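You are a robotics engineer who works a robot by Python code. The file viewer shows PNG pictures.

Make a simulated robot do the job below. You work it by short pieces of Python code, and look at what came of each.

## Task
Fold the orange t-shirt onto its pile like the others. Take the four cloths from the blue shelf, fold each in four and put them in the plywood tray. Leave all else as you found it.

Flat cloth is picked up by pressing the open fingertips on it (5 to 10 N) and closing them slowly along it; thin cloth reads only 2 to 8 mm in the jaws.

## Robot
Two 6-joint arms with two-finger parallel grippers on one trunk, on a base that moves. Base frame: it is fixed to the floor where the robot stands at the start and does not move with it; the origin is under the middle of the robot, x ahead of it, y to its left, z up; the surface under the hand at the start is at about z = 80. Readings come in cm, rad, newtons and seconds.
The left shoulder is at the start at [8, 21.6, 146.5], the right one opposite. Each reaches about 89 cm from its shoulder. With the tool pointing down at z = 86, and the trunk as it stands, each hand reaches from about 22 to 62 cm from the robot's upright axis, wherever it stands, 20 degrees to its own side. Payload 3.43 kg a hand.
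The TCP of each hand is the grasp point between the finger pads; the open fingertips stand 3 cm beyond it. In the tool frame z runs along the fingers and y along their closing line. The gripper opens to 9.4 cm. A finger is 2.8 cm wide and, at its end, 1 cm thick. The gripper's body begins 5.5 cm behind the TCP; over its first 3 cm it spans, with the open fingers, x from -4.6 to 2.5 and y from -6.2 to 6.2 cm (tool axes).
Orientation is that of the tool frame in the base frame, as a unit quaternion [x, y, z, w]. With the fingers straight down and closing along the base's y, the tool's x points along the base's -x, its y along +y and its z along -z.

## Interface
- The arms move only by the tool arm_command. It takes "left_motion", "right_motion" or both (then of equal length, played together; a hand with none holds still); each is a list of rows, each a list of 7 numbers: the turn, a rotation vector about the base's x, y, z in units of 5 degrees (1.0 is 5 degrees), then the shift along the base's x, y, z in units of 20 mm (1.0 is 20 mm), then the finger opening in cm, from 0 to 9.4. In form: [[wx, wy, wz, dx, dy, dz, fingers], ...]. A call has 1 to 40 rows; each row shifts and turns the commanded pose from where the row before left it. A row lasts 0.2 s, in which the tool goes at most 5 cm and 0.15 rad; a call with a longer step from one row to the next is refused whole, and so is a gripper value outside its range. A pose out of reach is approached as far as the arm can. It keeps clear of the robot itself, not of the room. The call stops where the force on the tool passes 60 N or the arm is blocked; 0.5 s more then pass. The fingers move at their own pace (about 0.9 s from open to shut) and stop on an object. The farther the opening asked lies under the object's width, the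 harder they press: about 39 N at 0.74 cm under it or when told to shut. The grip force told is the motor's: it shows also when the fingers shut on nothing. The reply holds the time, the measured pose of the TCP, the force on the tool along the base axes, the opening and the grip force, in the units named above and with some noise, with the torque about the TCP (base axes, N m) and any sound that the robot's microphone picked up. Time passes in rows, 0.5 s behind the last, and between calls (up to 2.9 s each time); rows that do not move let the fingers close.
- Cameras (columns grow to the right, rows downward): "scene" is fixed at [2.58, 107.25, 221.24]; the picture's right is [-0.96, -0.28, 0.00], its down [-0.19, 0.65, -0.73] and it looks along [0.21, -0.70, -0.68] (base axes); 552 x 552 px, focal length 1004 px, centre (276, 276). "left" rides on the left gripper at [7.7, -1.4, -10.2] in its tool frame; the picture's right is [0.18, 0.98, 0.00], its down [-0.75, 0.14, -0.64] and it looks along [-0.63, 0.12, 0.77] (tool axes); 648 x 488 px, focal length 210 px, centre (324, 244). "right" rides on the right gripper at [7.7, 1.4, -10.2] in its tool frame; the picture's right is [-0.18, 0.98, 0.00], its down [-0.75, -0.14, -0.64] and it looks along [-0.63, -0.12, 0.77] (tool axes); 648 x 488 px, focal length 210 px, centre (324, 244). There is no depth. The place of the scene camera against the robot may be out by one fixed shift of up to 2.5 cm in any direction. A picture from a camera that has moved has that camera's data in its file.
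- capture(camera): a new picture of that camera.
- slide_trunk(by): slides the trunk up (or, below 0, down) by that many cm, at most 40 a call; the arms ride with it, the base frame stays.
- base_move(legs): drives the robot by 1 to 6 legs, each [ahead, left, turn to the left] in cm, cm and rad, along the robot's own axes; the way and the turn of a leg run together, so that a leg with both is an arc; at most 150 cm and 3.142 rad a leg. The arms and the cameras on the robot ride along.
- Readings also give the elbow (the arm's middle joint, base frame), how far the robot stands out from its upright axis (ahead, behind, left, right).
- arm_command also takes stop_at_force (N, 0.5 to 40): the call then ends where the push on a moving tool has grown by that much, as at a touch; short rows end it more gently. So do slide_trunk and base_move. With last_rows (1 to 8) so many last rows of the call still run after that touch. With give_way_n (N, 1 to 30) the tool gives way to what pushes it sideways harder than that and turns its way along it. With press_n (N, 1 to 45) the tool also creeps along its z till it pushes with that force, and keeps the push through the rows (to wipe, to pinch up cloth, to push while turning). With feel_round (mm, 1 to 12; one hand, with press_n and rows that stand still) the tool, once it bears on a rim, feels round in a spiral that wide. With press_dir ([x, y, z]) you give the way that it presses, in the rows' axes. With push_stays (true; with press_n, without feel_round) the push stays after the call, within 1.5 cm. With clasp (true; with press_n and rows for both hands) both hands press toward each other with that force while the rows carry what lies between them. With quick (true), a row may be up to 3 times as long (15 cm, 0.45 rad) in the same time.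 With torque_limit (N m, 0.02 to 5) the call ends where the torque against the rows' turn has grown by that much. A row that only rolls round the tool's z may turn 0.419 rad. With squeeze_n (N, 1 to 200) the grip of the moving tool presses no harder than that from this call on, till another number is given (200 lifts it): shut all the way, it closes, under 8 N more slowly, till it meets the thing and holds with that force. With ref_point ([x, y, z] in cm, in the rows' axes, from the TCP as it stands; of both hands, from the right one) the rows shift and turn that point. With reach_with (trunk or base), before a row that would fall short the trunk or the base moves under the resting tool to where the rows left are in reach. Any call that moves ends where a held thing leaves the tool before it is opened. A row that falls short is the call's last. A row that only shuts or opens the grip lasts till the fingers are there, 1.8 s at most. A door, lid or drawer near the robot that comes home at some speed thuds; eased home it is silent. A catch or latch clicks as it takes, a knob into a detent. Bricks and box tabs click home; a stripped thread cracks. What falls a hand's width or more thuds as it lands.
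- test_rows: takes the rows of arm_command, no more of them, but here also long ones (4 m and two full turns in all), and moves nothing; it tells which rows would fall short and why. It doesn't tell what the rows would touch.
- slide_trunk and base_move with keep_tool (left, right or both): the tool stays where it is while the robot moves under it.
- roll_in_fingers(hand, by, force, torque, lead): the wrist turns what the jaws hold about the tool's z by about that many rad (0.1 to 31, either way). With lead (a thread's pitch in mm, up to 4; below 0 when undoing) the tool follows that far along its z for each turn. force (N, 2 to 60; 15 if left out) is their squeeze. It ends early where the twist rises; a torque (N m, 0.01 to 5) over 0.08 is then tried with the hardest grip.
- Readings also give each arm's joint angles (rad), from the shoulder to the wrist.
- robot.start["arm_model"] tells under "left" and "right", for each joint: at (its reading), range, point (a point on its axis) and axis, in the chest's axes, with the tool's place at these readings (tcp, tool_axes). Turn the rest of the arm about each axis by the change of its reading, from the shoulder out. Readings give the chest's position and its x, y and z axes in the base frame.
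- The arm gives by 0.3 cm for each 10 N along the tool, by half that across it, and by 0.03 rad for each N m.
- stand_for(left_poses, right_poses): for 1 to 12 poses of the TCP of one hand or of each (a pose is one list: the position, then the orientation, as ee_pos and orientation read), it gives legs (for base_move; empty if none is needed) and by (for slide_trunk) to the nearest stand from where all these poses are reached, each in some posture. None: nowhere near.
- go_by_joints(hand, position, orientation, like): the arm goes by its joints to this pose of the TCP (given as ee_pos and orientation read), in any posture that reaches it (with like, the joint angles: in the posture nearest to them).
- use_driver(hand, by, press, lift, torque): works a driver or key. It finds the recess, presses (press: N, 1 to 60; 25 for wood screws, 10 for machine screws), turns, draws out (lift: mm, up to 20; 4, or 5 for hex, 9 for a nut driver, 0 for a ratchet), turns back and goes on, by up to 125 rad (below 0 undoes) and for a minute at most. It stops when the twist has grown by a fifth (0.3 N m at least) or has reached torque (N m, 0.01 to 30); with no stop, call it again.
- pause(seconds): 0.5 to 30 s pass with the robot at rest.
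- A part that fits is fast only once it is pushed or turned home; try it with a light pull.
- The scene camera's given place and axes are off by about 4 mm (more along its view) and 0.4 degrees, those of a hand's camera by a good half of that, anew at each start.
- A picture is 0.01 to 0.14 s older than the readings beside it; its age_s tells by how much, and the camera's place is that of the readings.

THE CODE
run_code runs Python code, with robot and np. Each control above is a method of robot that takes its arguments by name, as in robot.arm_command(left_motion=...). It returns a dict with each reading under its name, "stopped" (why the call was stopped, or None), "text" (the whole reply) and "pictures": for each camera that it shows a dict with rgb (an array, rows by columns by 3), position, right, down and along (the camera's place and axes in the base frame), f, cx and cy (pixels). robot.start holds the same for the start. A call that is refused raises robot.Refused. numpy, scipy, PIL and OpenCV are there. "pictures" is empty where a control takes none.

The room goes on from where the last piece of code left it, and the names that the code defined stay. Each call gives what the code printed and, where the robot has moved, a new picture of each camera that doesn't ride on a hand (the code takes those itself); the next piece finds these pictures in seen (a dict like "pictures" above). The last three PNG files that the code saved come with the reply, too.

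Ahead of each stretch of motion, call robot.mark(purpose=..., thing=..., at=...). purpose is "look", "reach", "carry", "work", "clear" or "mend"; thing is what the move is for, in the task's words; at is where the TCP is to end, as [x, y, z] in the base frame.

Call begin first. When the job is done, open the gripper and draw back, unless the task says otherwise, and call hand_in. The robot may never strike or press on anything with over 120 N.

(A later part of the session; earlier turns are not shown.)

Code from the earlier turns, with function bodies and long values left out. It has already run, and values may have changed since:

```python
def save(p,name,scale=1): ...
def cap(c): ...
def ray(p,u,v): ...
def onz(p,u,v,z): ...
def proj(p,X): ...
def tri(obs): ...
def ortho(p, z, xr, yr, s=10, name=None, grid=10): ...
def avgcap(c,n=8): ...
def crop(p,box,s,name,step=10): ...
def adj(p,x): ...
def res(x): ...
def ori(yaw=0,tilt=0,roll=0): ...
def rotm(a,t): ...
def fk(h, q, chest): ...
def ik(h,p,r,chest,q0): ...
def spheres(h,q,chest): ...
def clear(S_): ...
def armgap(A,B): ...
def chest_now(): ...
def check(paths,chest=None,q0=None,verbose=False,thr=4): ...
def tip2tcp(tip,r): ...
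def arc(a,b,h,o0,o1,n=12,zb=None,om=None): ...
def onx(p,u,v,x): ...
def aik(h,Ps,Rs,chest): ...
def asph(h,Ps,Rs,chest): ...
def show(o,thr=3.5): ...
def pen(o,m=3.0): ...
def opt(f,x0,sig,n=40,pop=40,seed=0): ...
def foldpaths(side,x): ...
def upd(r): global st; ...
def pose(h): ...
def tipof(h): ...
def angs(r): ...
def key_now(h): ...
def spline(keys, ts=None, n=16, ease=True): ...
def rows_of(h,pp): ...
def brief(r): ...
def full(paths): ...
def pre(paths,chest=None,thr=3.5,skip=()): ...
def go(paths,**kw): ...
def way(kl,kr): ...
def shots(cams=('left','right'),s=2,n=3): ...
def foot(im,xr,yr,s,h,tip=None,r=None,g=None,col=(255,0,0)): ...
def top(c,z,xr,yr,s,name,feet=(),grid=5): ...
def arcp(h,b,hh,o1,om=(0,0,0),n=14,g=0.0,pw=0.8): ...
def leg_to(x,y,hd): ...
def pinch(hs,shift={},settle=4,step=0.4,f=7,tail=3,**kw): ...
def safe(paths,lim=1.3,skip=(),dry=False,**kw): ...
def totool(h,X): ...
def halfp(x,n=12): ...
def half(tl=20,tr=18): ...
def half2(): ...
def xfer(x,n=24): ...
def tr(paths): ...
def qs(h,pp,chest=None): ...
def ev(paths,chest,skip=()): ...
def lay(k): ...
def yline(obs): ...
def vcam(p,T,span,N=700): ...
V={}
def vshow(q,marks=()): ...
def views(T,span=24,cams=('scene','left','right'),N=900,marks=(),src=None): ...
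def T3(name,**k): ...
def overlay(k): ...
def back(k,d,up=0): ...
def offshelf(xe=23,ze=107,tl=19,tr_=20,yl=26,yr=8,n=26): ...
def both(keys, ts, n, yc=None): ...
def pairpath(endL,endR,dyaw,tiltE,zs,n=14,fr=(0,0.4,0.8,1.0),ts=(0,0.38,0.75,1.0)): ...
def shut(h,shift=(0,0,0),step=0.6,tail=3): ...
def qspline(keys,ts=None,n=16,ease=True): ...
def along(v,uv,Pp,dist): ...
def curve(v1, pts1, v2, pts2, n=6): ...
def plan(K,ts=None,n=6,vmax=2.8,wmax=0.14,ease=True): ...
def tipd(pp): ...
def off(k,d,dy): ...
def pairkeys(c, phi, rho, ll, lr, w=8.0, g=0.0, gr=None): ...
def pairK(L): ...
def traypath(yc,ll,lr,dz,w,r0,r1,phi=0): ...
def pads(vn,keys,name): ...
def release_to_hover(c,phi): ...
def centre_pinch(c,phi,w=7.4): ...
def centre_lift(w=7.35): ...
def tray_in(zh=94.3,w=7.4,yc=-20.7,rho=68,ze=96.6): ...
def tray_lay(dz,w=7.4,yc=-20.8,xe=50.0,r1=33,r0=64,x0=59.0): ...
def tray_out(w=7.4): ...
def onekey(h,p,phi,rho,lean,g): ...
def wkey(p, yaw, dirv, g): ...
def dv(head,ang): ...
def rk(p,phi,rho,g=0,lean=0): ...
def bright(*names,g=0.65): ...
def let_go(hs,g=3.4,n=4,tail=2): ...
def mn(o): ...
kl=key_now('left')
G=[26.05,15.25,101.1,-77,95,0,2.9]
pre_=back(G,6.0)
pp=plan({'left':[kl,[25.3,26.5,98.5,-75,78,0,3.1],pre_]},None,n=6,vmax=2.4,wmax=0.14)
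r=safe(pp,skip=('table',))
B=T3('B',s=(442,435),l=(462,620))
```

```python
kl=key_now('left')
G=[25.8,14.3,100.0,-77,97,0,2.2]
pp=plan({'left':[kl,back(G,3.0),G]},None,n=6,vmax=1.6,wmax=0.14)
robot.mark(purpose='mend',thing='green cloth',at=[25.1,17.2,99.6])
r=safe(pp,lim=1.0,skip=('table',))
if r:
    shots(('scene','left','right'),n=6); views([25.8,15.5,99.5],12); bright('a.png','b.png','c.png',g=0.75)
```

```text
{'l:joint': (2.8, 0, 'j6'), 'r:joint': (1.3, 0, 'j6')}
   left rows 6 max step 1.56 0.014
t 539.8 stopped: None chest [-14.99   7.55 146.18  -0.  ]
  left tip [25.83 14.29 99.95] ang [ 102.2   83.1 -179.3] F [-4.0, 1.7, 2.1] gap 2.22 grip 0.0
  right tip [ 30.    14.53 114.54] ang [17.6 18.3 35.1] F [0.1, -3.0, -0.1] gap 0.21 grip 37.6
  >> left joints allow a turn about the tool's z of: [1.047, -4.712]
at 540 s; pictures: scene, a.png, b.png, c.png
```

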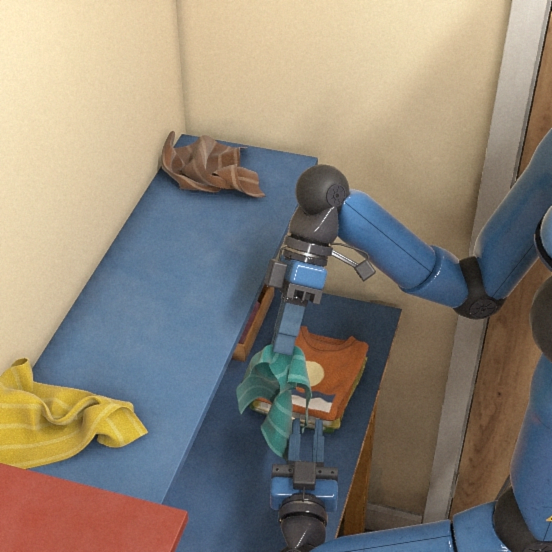

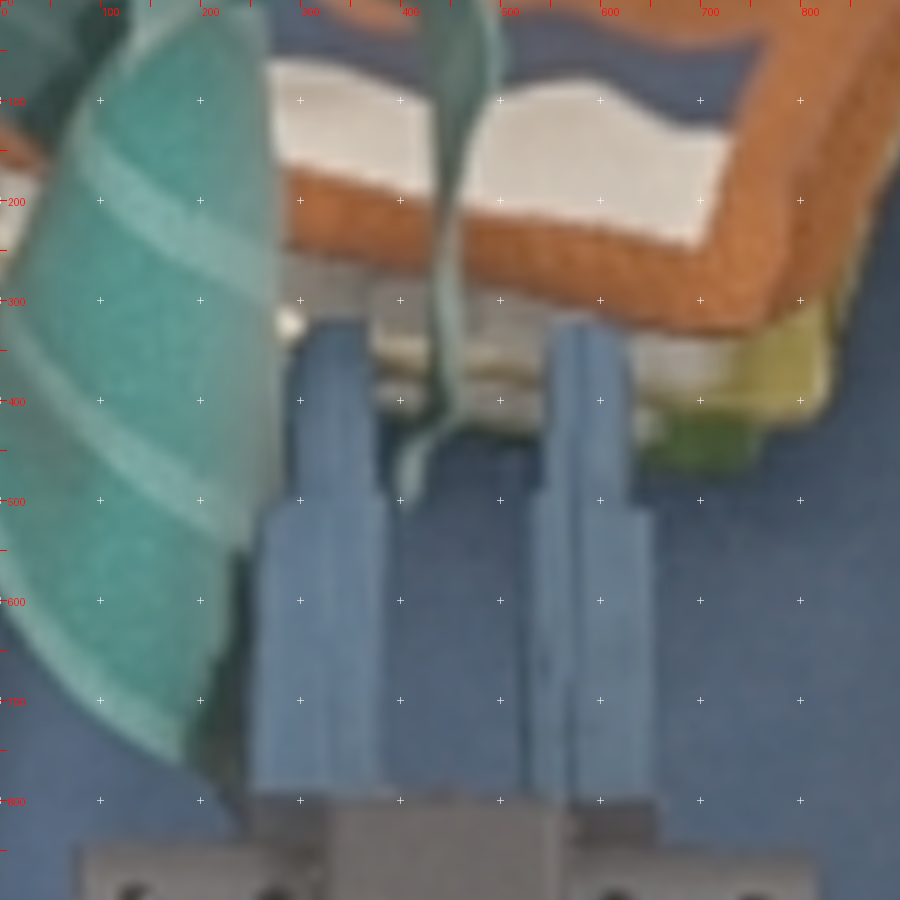

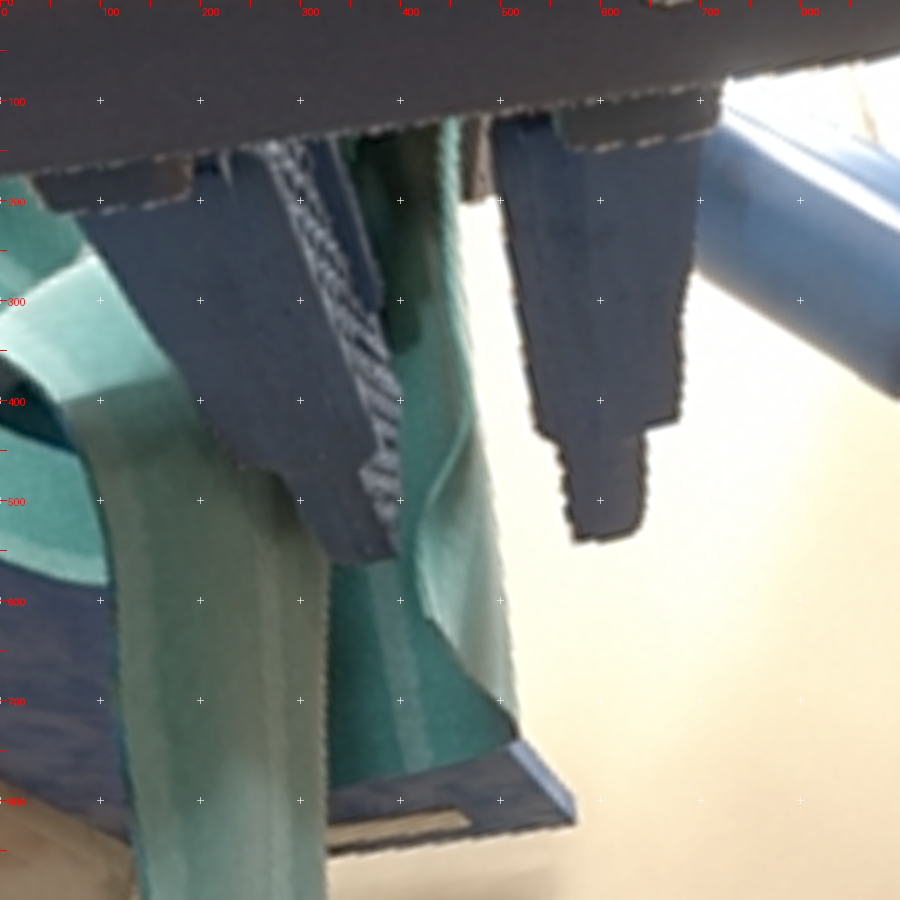

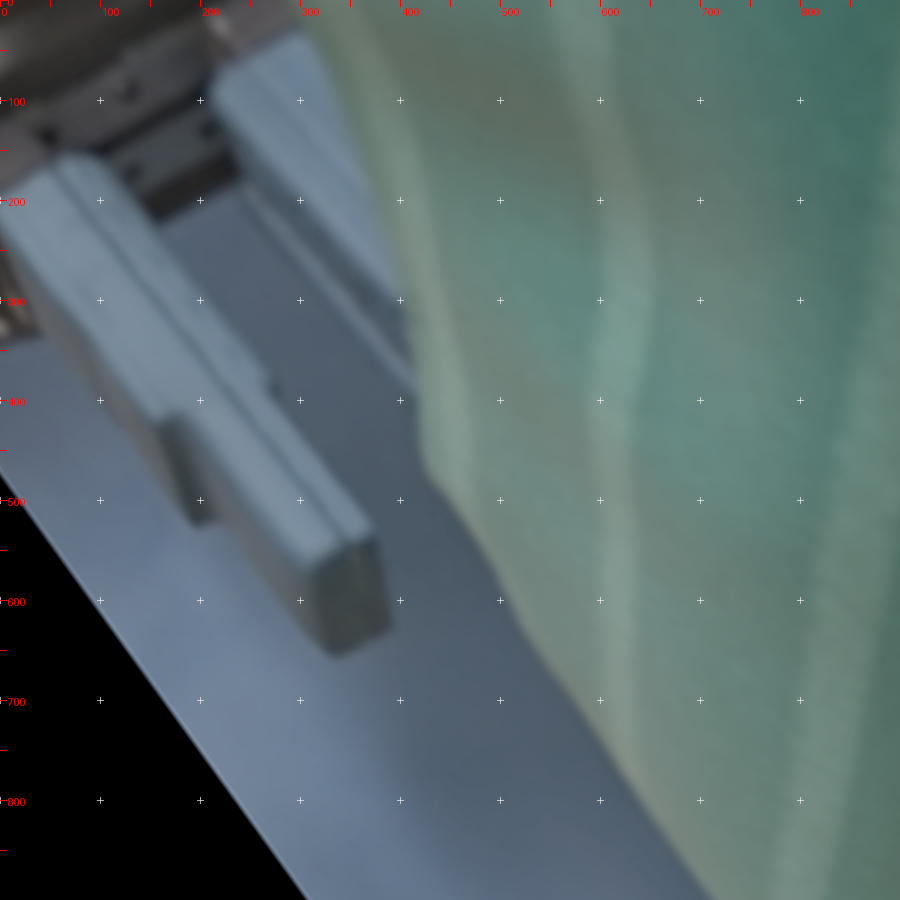

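```python
print(T3('B',s=(407,510),l=(430,618)))
r=shut('left',shift=[0.15,-0.3,-0.1],step=0.5)
shots(('scene','left','right'),n=6); views([25.8,15.5,99.5],12); bright('a.png','b.png','c.png',g=0.75)
```

```text
B [26.41 14.95 97.37] [[8.6, -1.2], [-9.3, 0.8]]
[26.41223905 14.95012033 97.36503244]
t 541.7 stopped: None chest [-14.98   7.56 146.18  -0.  ]
  left tip [25.99 14.02 99.93] ang [106.   83.1 176.8] F [-4.0, 1.8, 2.9] gap 0.18 grip 39.1
  right tip [ 30.01  14.53 114.53] ang [17.6 18.3 35.1] F [0.1, -3.0, 0.0] gap 0.21 grip 38.2
  >> left joints allow a turn about the tool's z of: [1.047, -4.712]
at 543 s; pictures: scene, a.png, b.png, c.png
```

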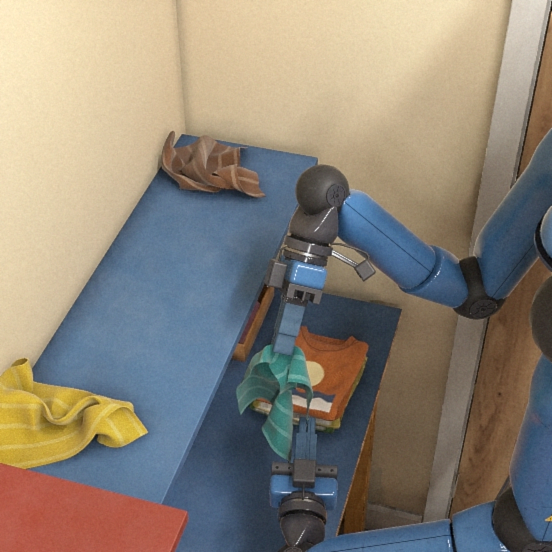

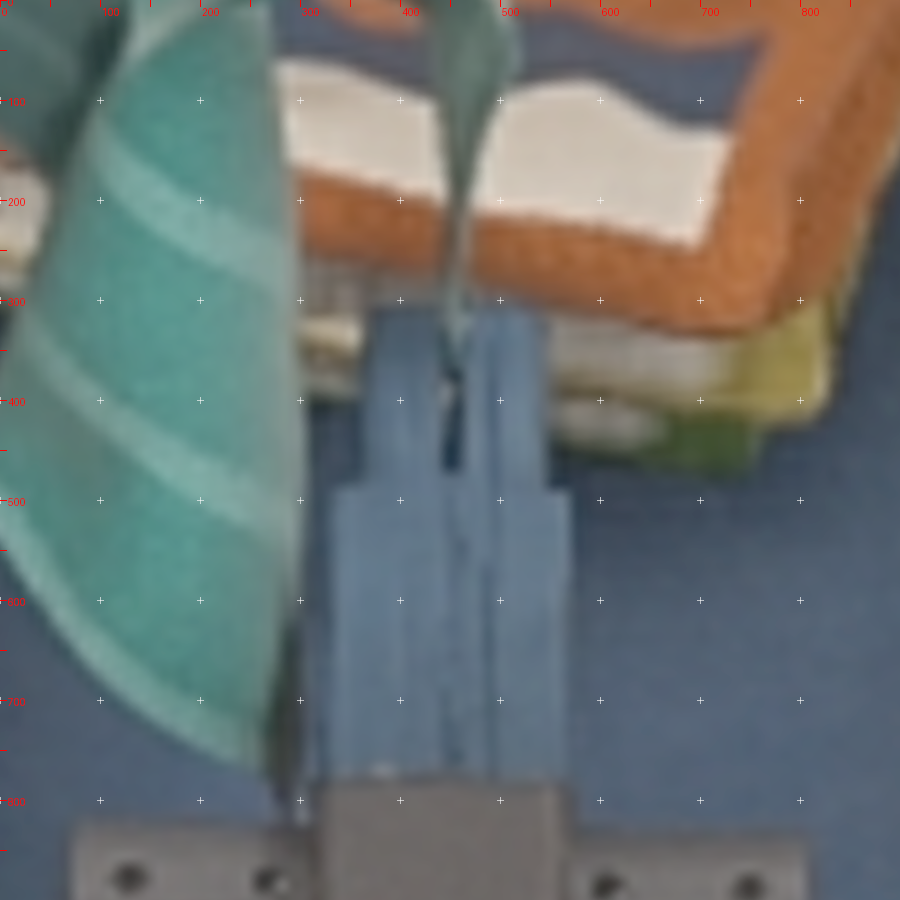

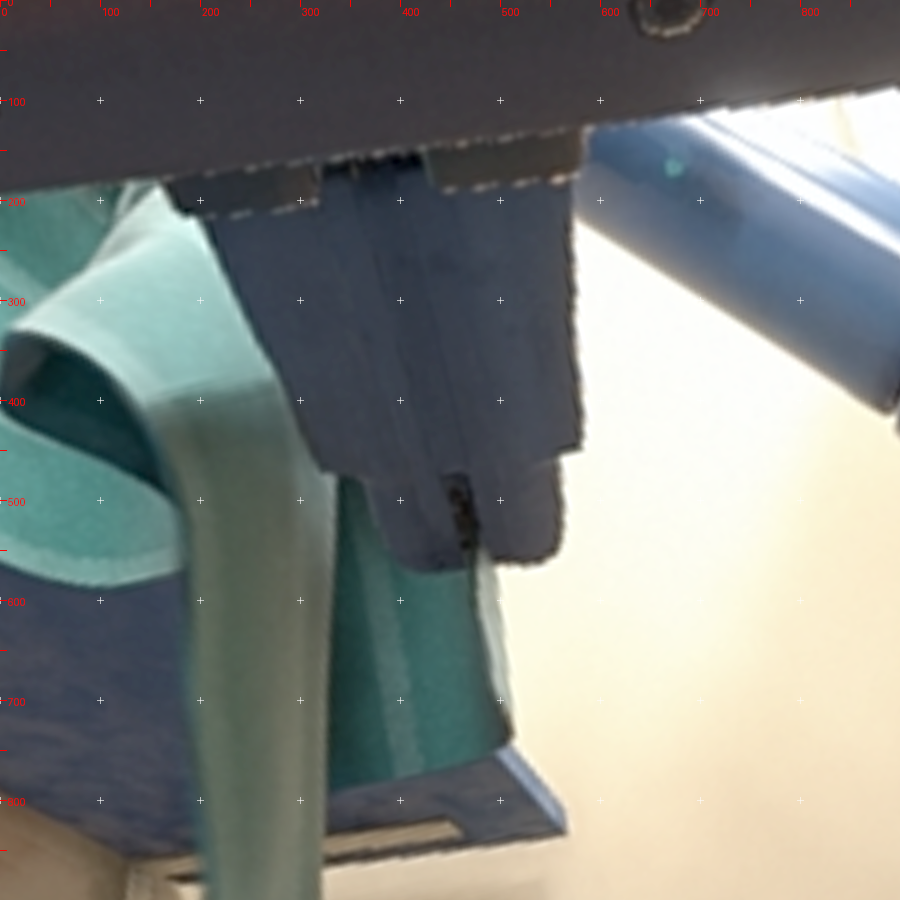

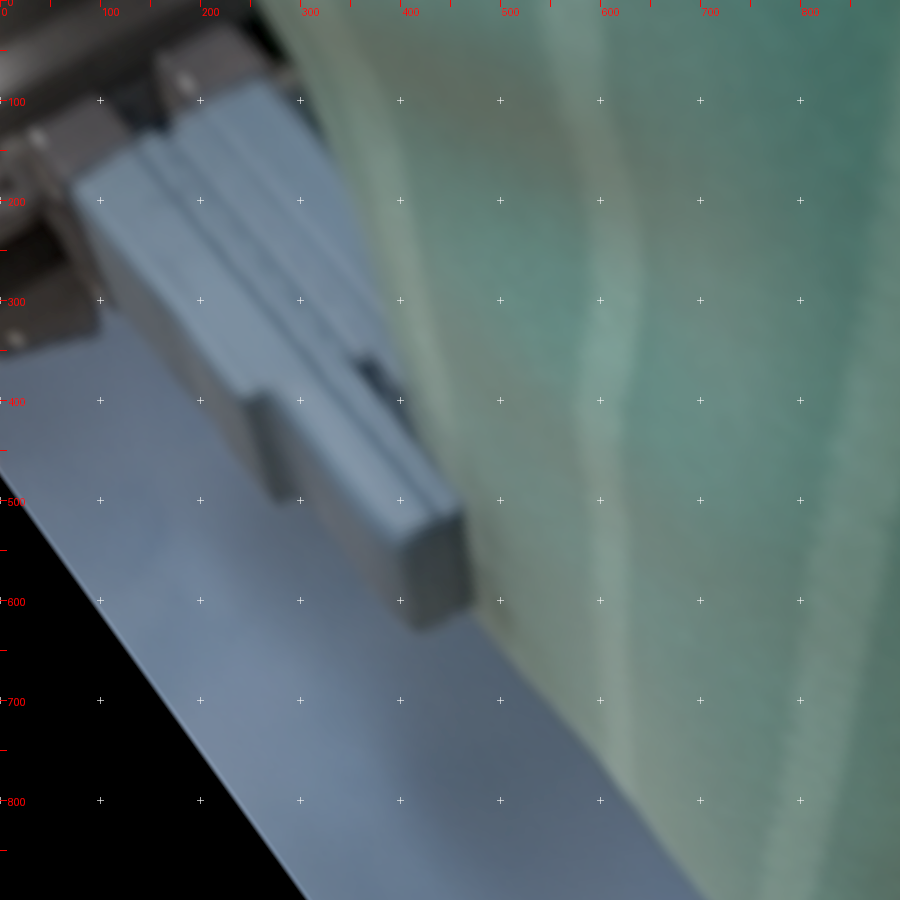

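```python
kl,kr=key_now('left'),key_now('right')
KL=[kl,[26.5,19,104,-73,72,2,0],[28.5,20.5,109.5,-62,42,9,0],[30,20,112.3,-52,26,16,0],[31,19,113.3,-45,18,20,0]]
KR=[kr,[29.7,11,111,20,19,30,0],[28.3,9,106.5,22,22,22,0],[25.5,6.5,104.5,22,33,14,2.6],[20.5,6,99.5,22,55,0,3.2]]
pp=plan({'left':KL,'right':KR},[0,1,2,2.8,4],n=14,vmax=2.2,wmax=0.14)
print(tipd(pp),[round(p[2],1) for p in pp['right']])
safe(pp,lim=1.0,dry=True,skip=('table',))
print(qs('right',pp['right'],chest_now())[0][-1].round(2),qs('left',pp['left'],chest_now())[0][-1].round(2))
```

```text
[15.2, 14.6, 14.0, 13.4, 12.8, 12.2, 11.7, 11.2, 10.7, 10.4, 10.5, 11.0, 11.9, 13.0, 14.3, 15.6, 16.4, 17.2, 17.9, 18.7, 19.5, 20.1, 20.7, 21.2, 21.7] [0.0, 0.0, 0.0, 0.0, 0.0, 0.0, 0.0, 0.0, 0.0, 0.0, 0.0, 0.0, 0.0, 0.4, 1.4, 2.3, 2.6, 2.8, 2.9, 3.0, 3.1, 3.2, 3.2, 3.2, 3.2]
{'l:joint': (-1.5, 24, 'j6'), 'r:joint': (1.2, 4, 'j6'), 'r:side': (2.5, 24, 'upper'), 'r:frame': (0.8, 24, 'upper'), 'r:in:joint': (1.5, 24, 'j1')}
   left rows 24 max step 1.62 0.138
   right rows 24 max step 1.35 0.072
left hand would fall short: row 19, 21 (row 19: joint 5 at its end (1 is at the shoulder); short by 0.3 cm and 0.035 rad; no clear posture reaches the last pose from here; it does with the base -10.0 cm ahead and 0.0 to the left; it does with the tool turned by [0.175, -0.175, 0.087] rad about the base axes; with reach_with the robot looks for a place from which the rows are in reach)
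NOT RUN {'l:joint': (np.float64(-1.5475656244508862), np.int64(24), 'j6'), 'r:frame': (np.float64(0.7798468538532042), np.int64(24), 'upper'), 'test': 1}
[-0.92 -0.55 -0.    2.23 -0.58 -0.88  0.73] [-0.38  0.12 -0.    2.4  -0.23 -2.08 -0.51]
at 544 s; pictures: scene
```

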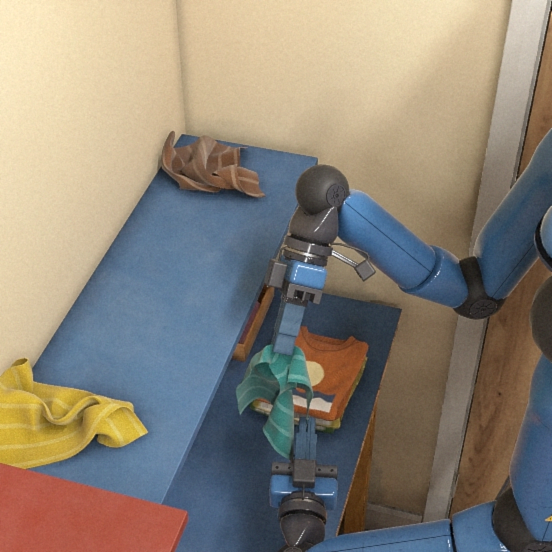

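```python
KL=[kl,[26.5,19,103.3,-73,73,3,0],[28.5,21,107.3,-62,46,13,0],[30.3,20.5,109.3,-52,31,21,0],[31.5,19.5,110,-45,23,26,0]]
KR=[kr,[29.7,11,110.5,20,19,30,0],[28.3,9,105.5,26,22,22,0],[25.8,6,102.5,34,33,14,2.6],[22,5.5,96,45,55,0,3.2]]
pp=plan({'left':KL,'right':KR},[0,1,2,2.8,4],n=14,vmax=2.2,wmax=0.14)
print(tipd(pp),[round(p[2],1) for p in pp['right']])
print(qs('right',pp['right'],chest_now())[0][-1].round(2),qs('left',pp['left'],chest_now())[0][-1].round(2))
safe(pp,lim=1.0,dry=True,skip=('table',))
```

```text
[15.2, 14.6, 14.0, 13.4, 12.7, 12.2, 11.7, 11.3, 11.0, 10.8, 10.9, 11.4, 12.1, 13.2, 14.6, 15.9, 16.8, 17.6, 18.3, 19.1, 19.8, 20.4, 21.0, 21.5, 22.0] [0.0, 0.0, 0.0, 0.0, 0.0, 0.0, 0.0, 0.0, 0.0, 0.0, 0.0, 0.0, 0.0, 0.4, 1.4, 2.3, 2.6, 2.8, 2.9, 3.0, 3.1, 3.2, 3.2, 3.2, 3.2]
[-0.37 -0.53 -0.    2.11  0.53 -0.73 -0.66] [-0.41 -0.04 -0.    2.38 -0.29 -1.8  -0.43]
{'l:joint': (2.2, 15, 'j4'), 'r:joint': (1.3, 3, 'j6')}
   left rows 24 max step 1.25 0.135
   right rows 24 max step 1.54 0.073
ok (dry)
at 544 s; pictures: scene
```

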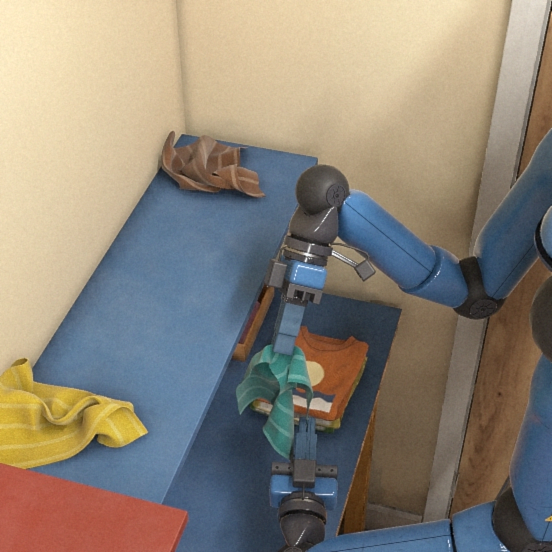

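```python
pp['right']=[(p,r_,(0.0 if i<9 else max(g,2.8))) for i,(p,r_,g) in enumerate(pp['right'])]
robot.mark(purpose='mend',thing='green cloth',at=[29.9,19.3,116.5])
r=safe(pp,lim=1.0,skip=('table',))
if r and not r['stopped']:
    r=upd(robot.slide_trunk(by=4)); brief(r)
    shots(('scene','left','right'),n=6); views([31,17,99],40)
```

```text
{'l:joint': (2.2, 15, 'j4'), 'r:joint': (1.3, 3, 'j6')}
   left rows 24 max step 1.25 0.135
   right rows 24 max step 1.54 0.073
t 548.8 stopped: None chest [-15.01   7.54 146.18  -0.  ]
  left tip [ 31.44  19.42 110.  ] ang [-44.9  23.4  25.8] F [-1.7, 1.5, 0.2] gap 0.18 grip 39.0
  right tip [22.    5.48 96.01] ang [45.  55.2 -0. ] F [1.3, -2.4, -1.1] gap 3.12 grip 0.1
  >> left joints allow a turn about the tool's z of: [2.443, -3.316]
  >> right joints allow a turn about the tool's z of: [3.665, -2.269]
t 549.8 stopped: None chest [-14.98   7.56 150.25  -0.  ]
  left tip [ 31.51  19.48 113.88] ang [-44.8  23.3  25.8] F [-0.5, 0.8, -1.2] gap 0.18 grip 39.5
  right tip [21.98  5.46 99.95] ang [44.9 55.1  0. ] F [1.0, -2.3, -1.5] gap 3.12 grip 0.0
at 551 s; pictures: scene, a.png, b.png, c.png
```

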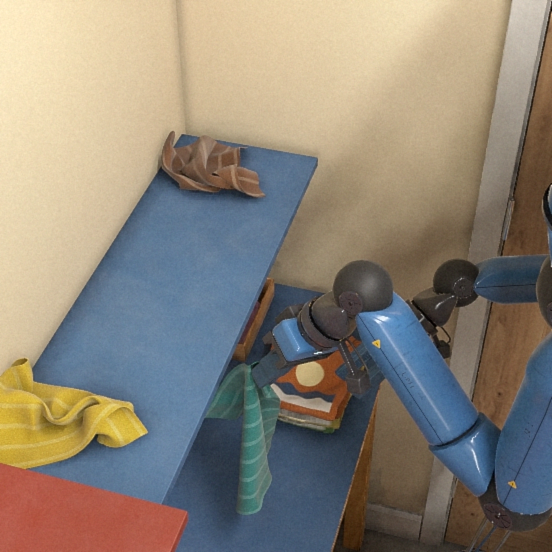

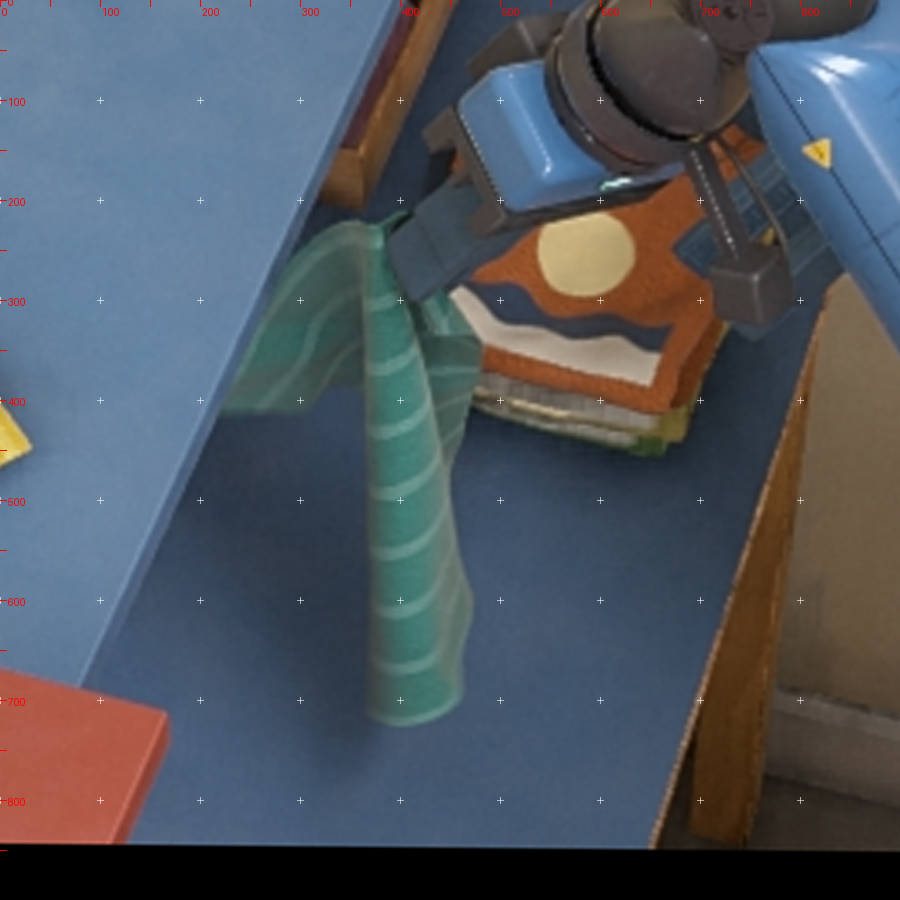

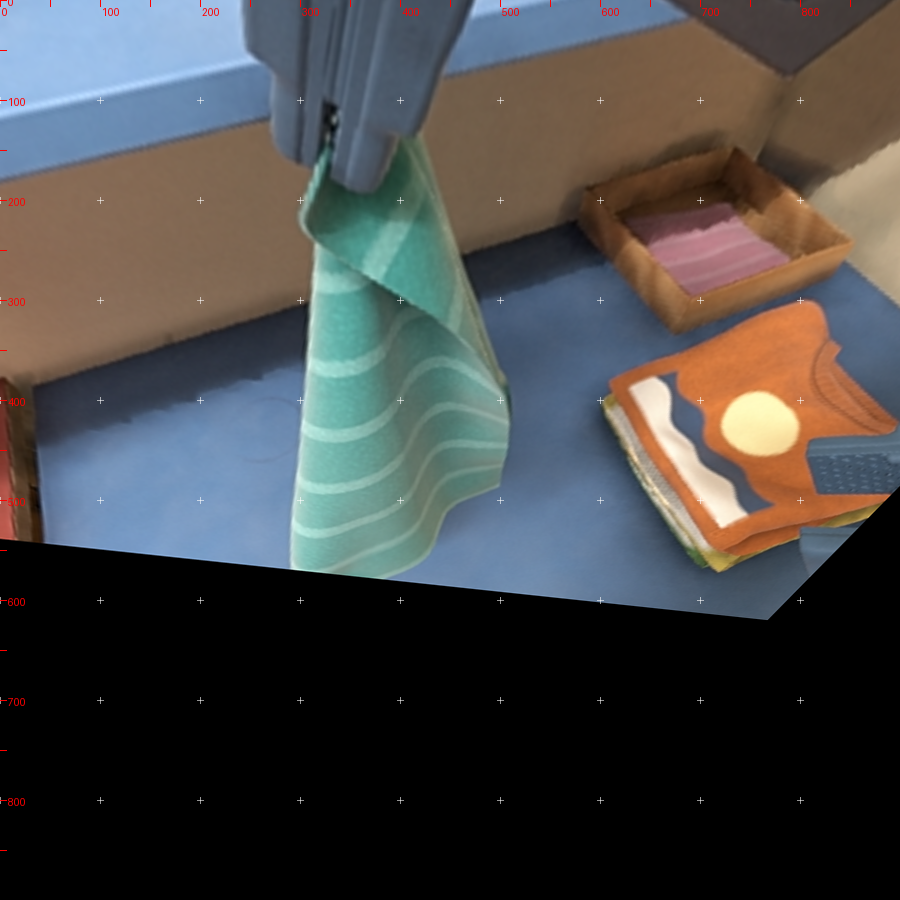

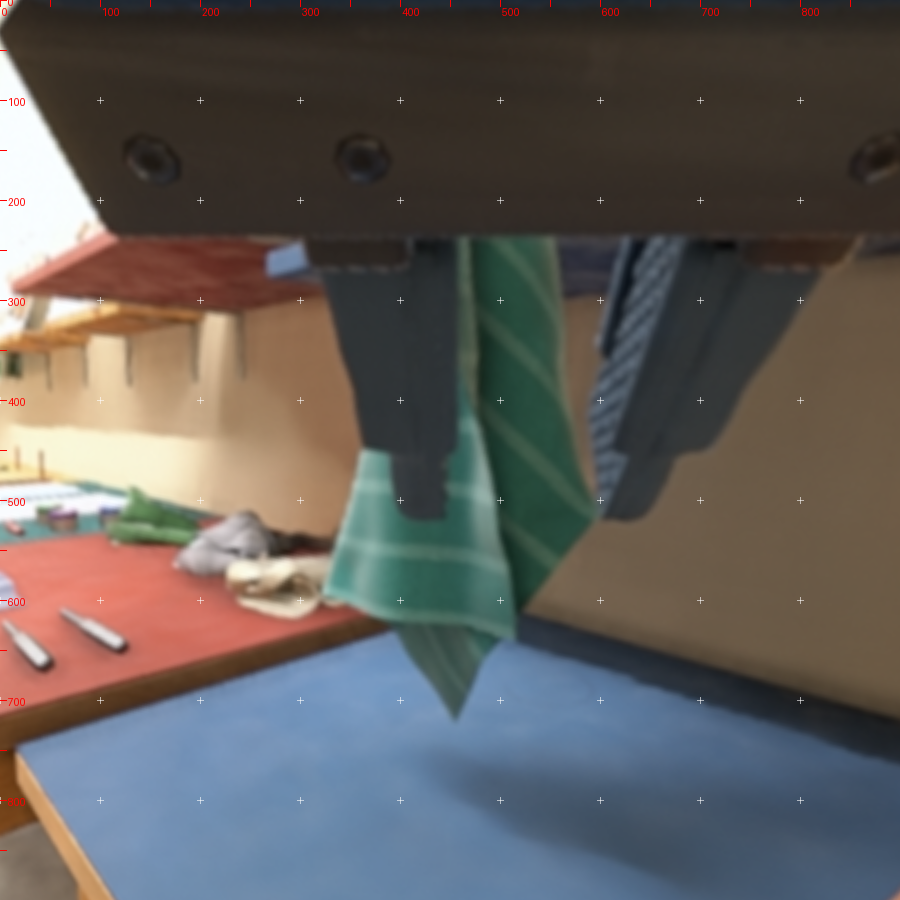

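```python
kl,kr=key_now('left'),key_now('right')
for yaw,hd,an,z in [(-150,-15,30,113.5),(-150,-35,32,113),(-145,-50,36,112.5),(-145,-65,40,112.5)]:
    KL=[kl,wkey((30.5,21.5,113.5),(yaw-50)/2,dv(hd/2,(34+an)/2),0),wkey((30,23,z),yaw,dv(hd,an),0)]
    KR=[kr,[25,3.5,99.5,62,60,0,3.1],[28,3,99,78,66,0,3.1]]
    pp=plan({'left':KL,'right':KR},None,n=10,vmax=2.2,wmax=0.14)
    print(yaw,hd,an,np.round(KL[-1][3:6]),qs('right',pp['right'],chest_now())[0][-1].round(2),qs('left',pp['left'],chest_now())[0][-1].round(2))
    safe(pp,lim=1.0,dry=True,skip=('table',))
```

```text
-150 -15 30 [-146.  -21.   22.] [ 0.13 -0.12  0.    1.64  1.15 -1.48 -1.58] [-0.12 -0.08 -0.    2.44  0.07 -1.84 -2.46]
{'l:joint': (2.5, 16, 'j4')}
   left rows 18 max step 0.33 0.135
   right rows 18 max step 0.59 0.044
ok (dry)
-150 -35 32 [-147.  -13.   30.] [ 0.13 -0.12  0.    1.64  1.15 -1.48 -1.58] [ 0.04 -0.07  0.    2.4   0.34 -1.85 -2.48]
{'l:joint': (2.6, 9, 'j4')}
   left rows 18 max step 0.37 0.133
   right rows 18 max step 0.59 0.044
ok (dry)
-145 -50 36 [-144.   -3.   36.] [ 0.13 -0.12  0.    1.64  1.15 -1.48 -1.58] [ 0.16 -0.05  0.    2.32  0.55 -1.86 -2.41]
{'l:joint': (2.5, 7, 'j4')}
   left rows 17 max step 0.42 0.134
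   right rows 17 max step 0.62 0.046
ok (dry)
-145 -65 40 [-147.    6.   40.] [ 0.13 -0.12  0.    1.64  1.15 -1.48 -1.58] [ 0.24  0.01  0.    2.22  0.75 -1.95 -2.39]
{'l:joint': (1.2, 17, 'j6')}
   left rows 17 max step 0.46 0.135
   right rows 17 max step 0.62 0.046
ok (dry)
at 554 s; pictures: scene
```

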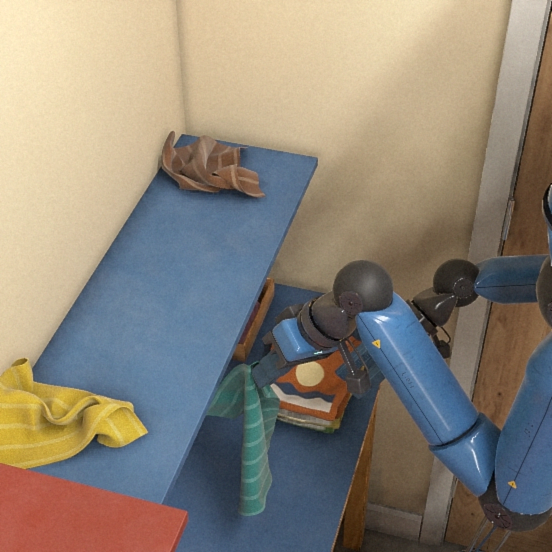

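```python
shots(('scene','left','right'),n=6); views([33,18,99],36); bright('a.png','c.png',g=0.75)
```

```text
at 554 s; pictures: b.png, a.png, c.png
```

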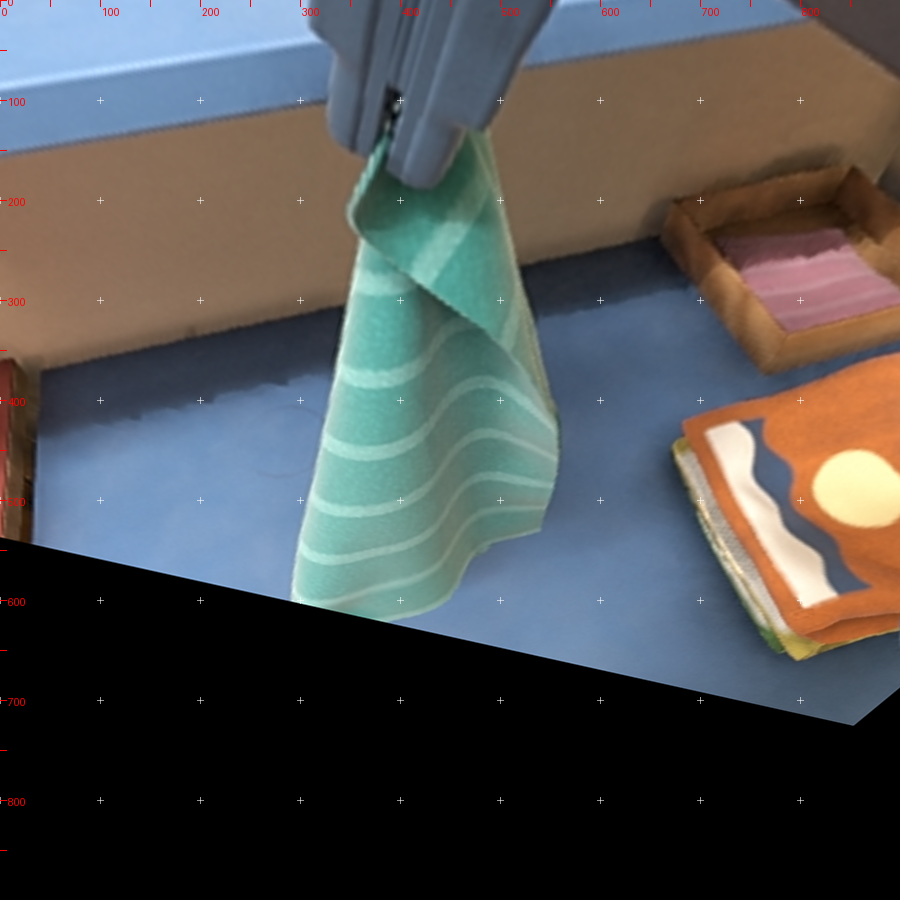

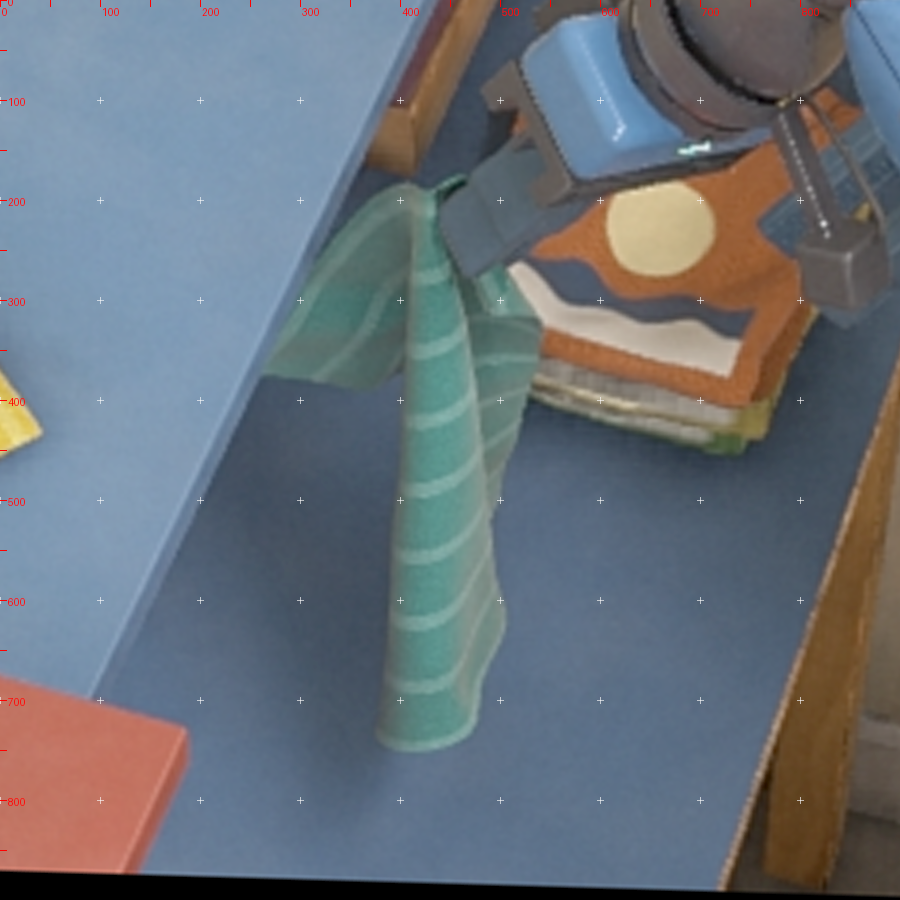

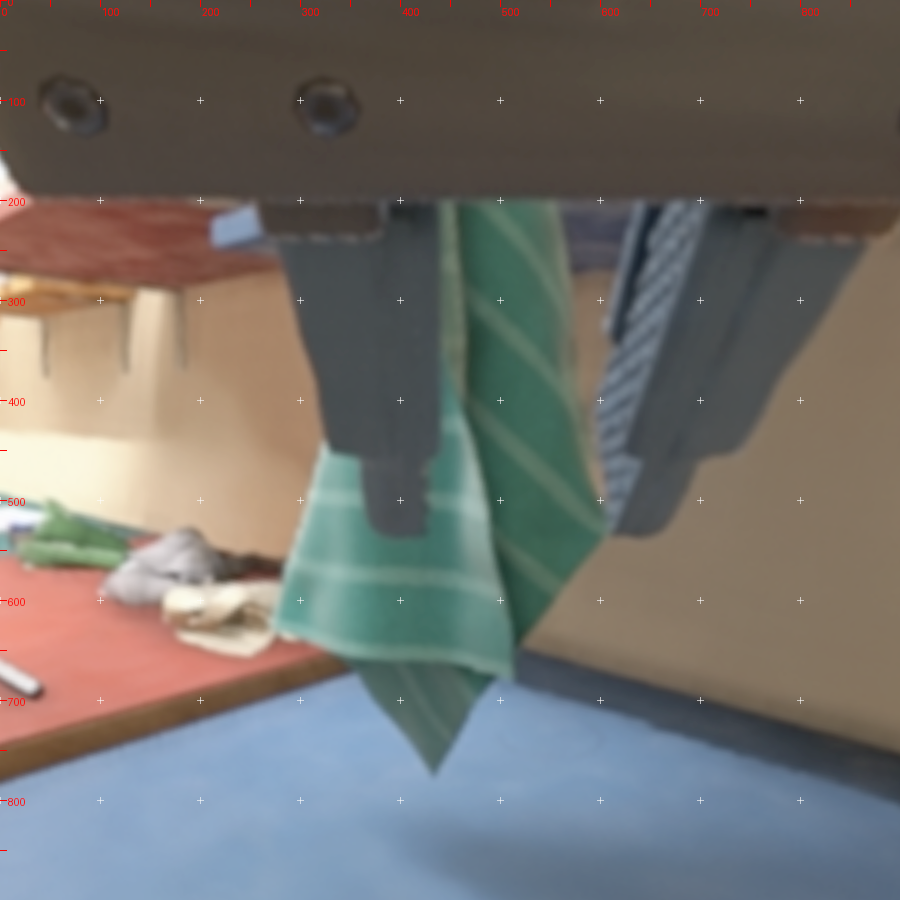

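```python
kl,kr=key_now('left'),key_now('right')
yaw,hd,an,z=-160,-50,36,113
KL=[kl,wkey((30.5,21.5,113.5),(yaw-50)/2,dv(hd/2,(34+an)/2),0),wkey((30,23,z),yaw,dv(hd,an),0)]
KR=[kr,[25,3.5,99.5,62,62,0,3.1],[28,3,99,78,70,0,3.1]]
pp=plan({'left':KL,'right':KR},None,n=10,vmax=2.2,wmax=0.14)
print(np.round(KL[-1][3:6]),qs('left',pp['left'],chest_now())[0][-1].round(2))
robot.mark(purpose='mend',thing='green cloth',at=[27.4,0.2,100])
r=safe(pp,lim=1.0,skip=('table',))
if r:
    shots(('scene','left','right'),n=6); views([30,18,99],36); bright('a.png','c.png',g=0.75)
```

```text
[-156.  -12.   34.] [ 0.16 -0.04  0.    2.33  0.56 -1.88 -2.66]
{'l:joint': (2.5, 7, 'j4')}
   left rows 19 max step 0.38 0.136
   right rows 19 max step 0.56 0.043
t 558.0 stopped: None chest [-14.95   7.56 150.25  -0.  ]
  left tip [ 30.    22.97 113.07] ang [-156.3  -11.5   34.2] F [-1.3, -0.8, 1.2] gap 0.18 grip 39.0
  right tip [27.99  3.   99.06] ang [78.1 69.9 -0.3] F [1.1, -5.2, -1.4] gap 3.12 grip 0.1
  >> left joints allow a turn about the tool's z of: [0.349, -5.585]
  >> right joints allow a turn about the tool's z of: [4.538, -1.222]
at 559 s; pictures: scene, b.png, a.png, c.png
```

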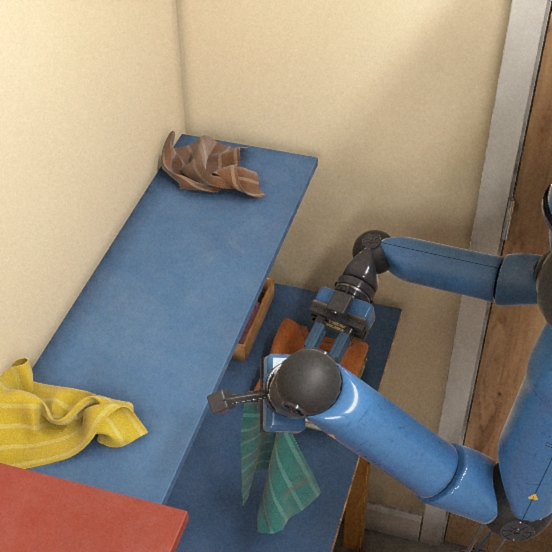

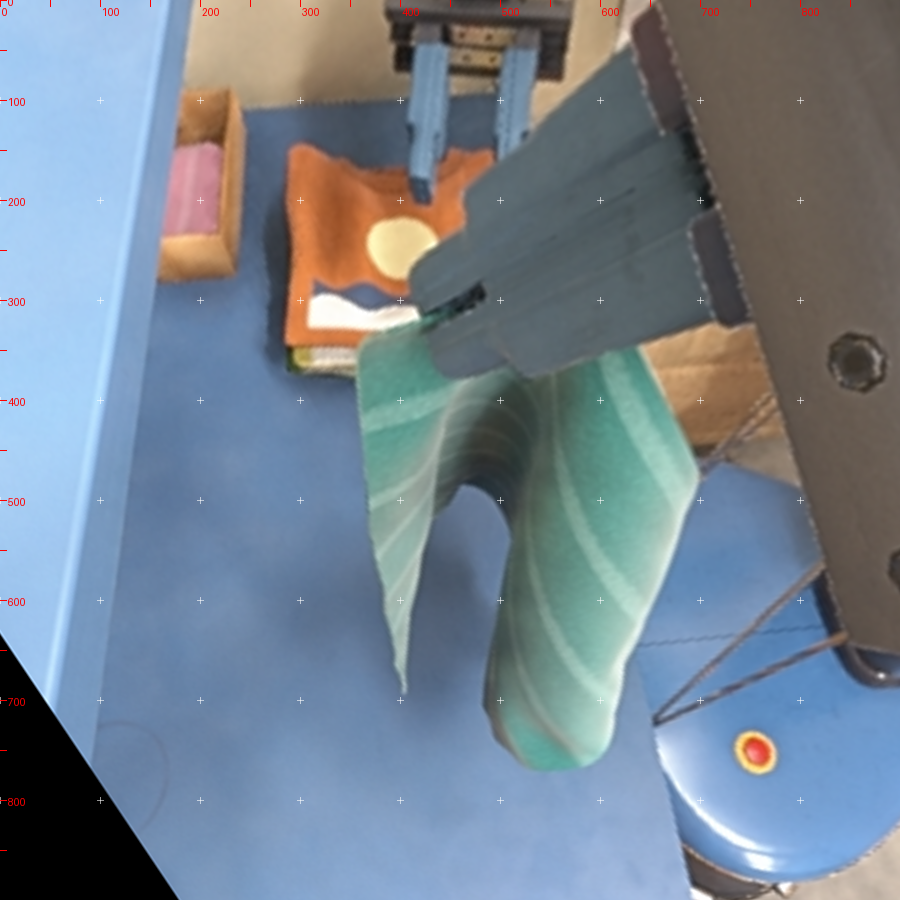

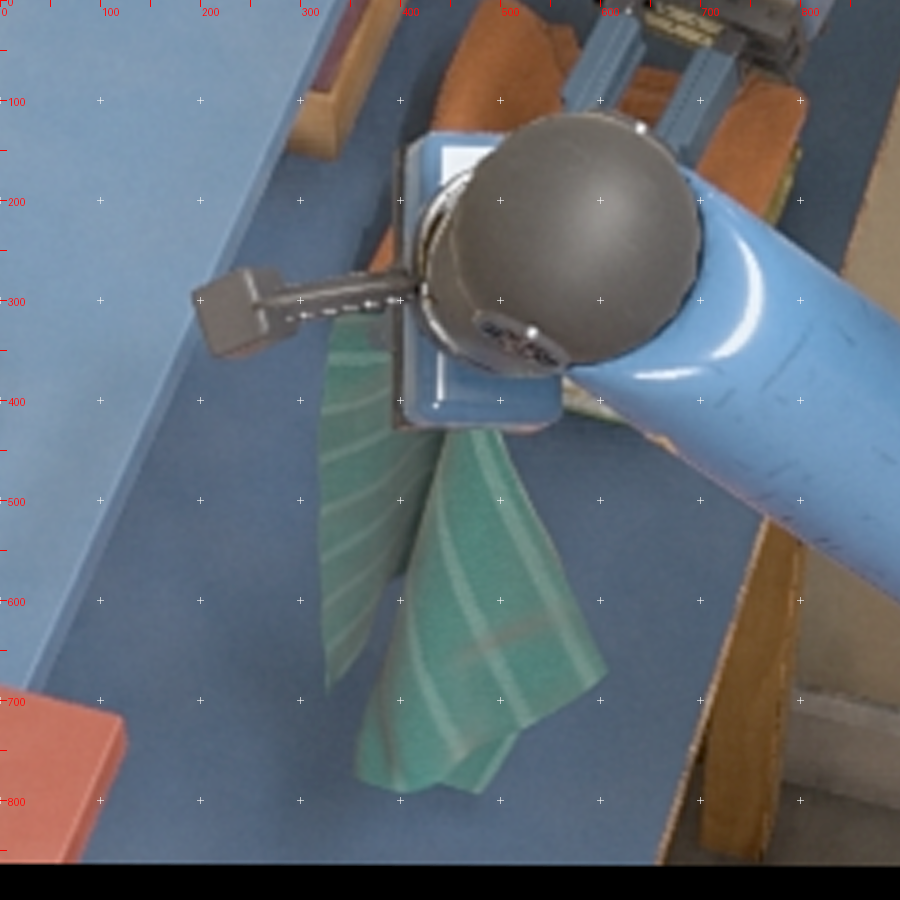

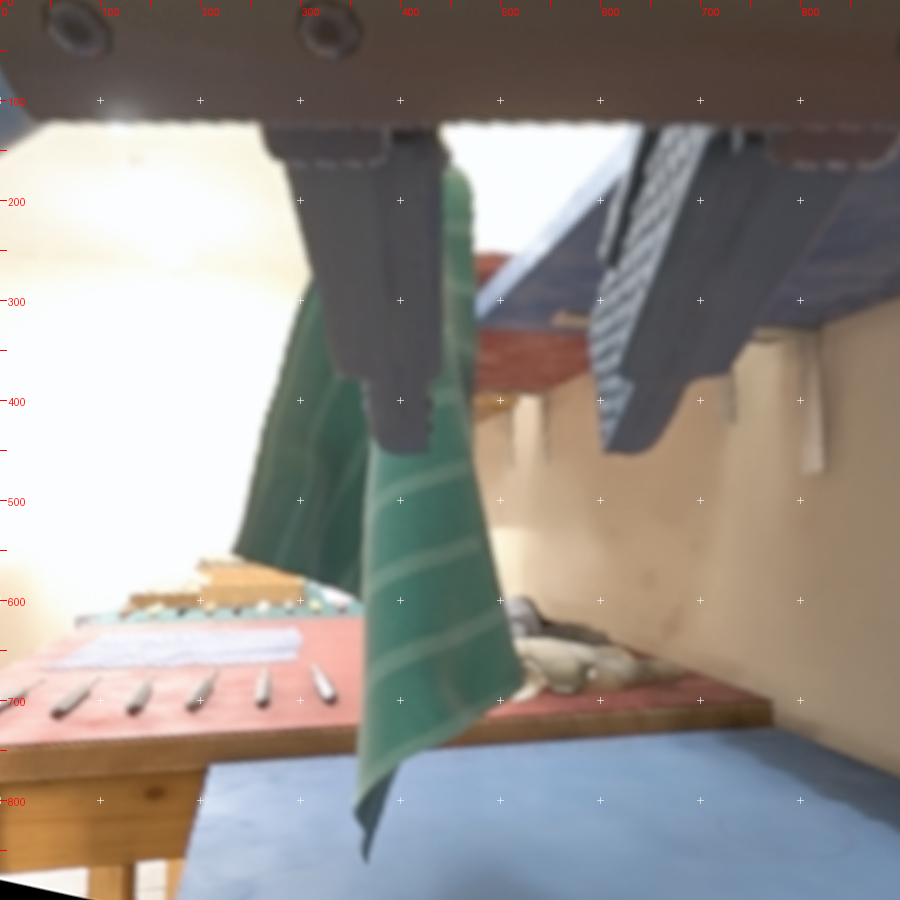

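```python
shots(('scene','left','right'),n=8); views([27,24,98],26); bright('a.png','c.png',g=0.75)
```

```text
at 563 s; pictures: b.png, a.png, c.png
```

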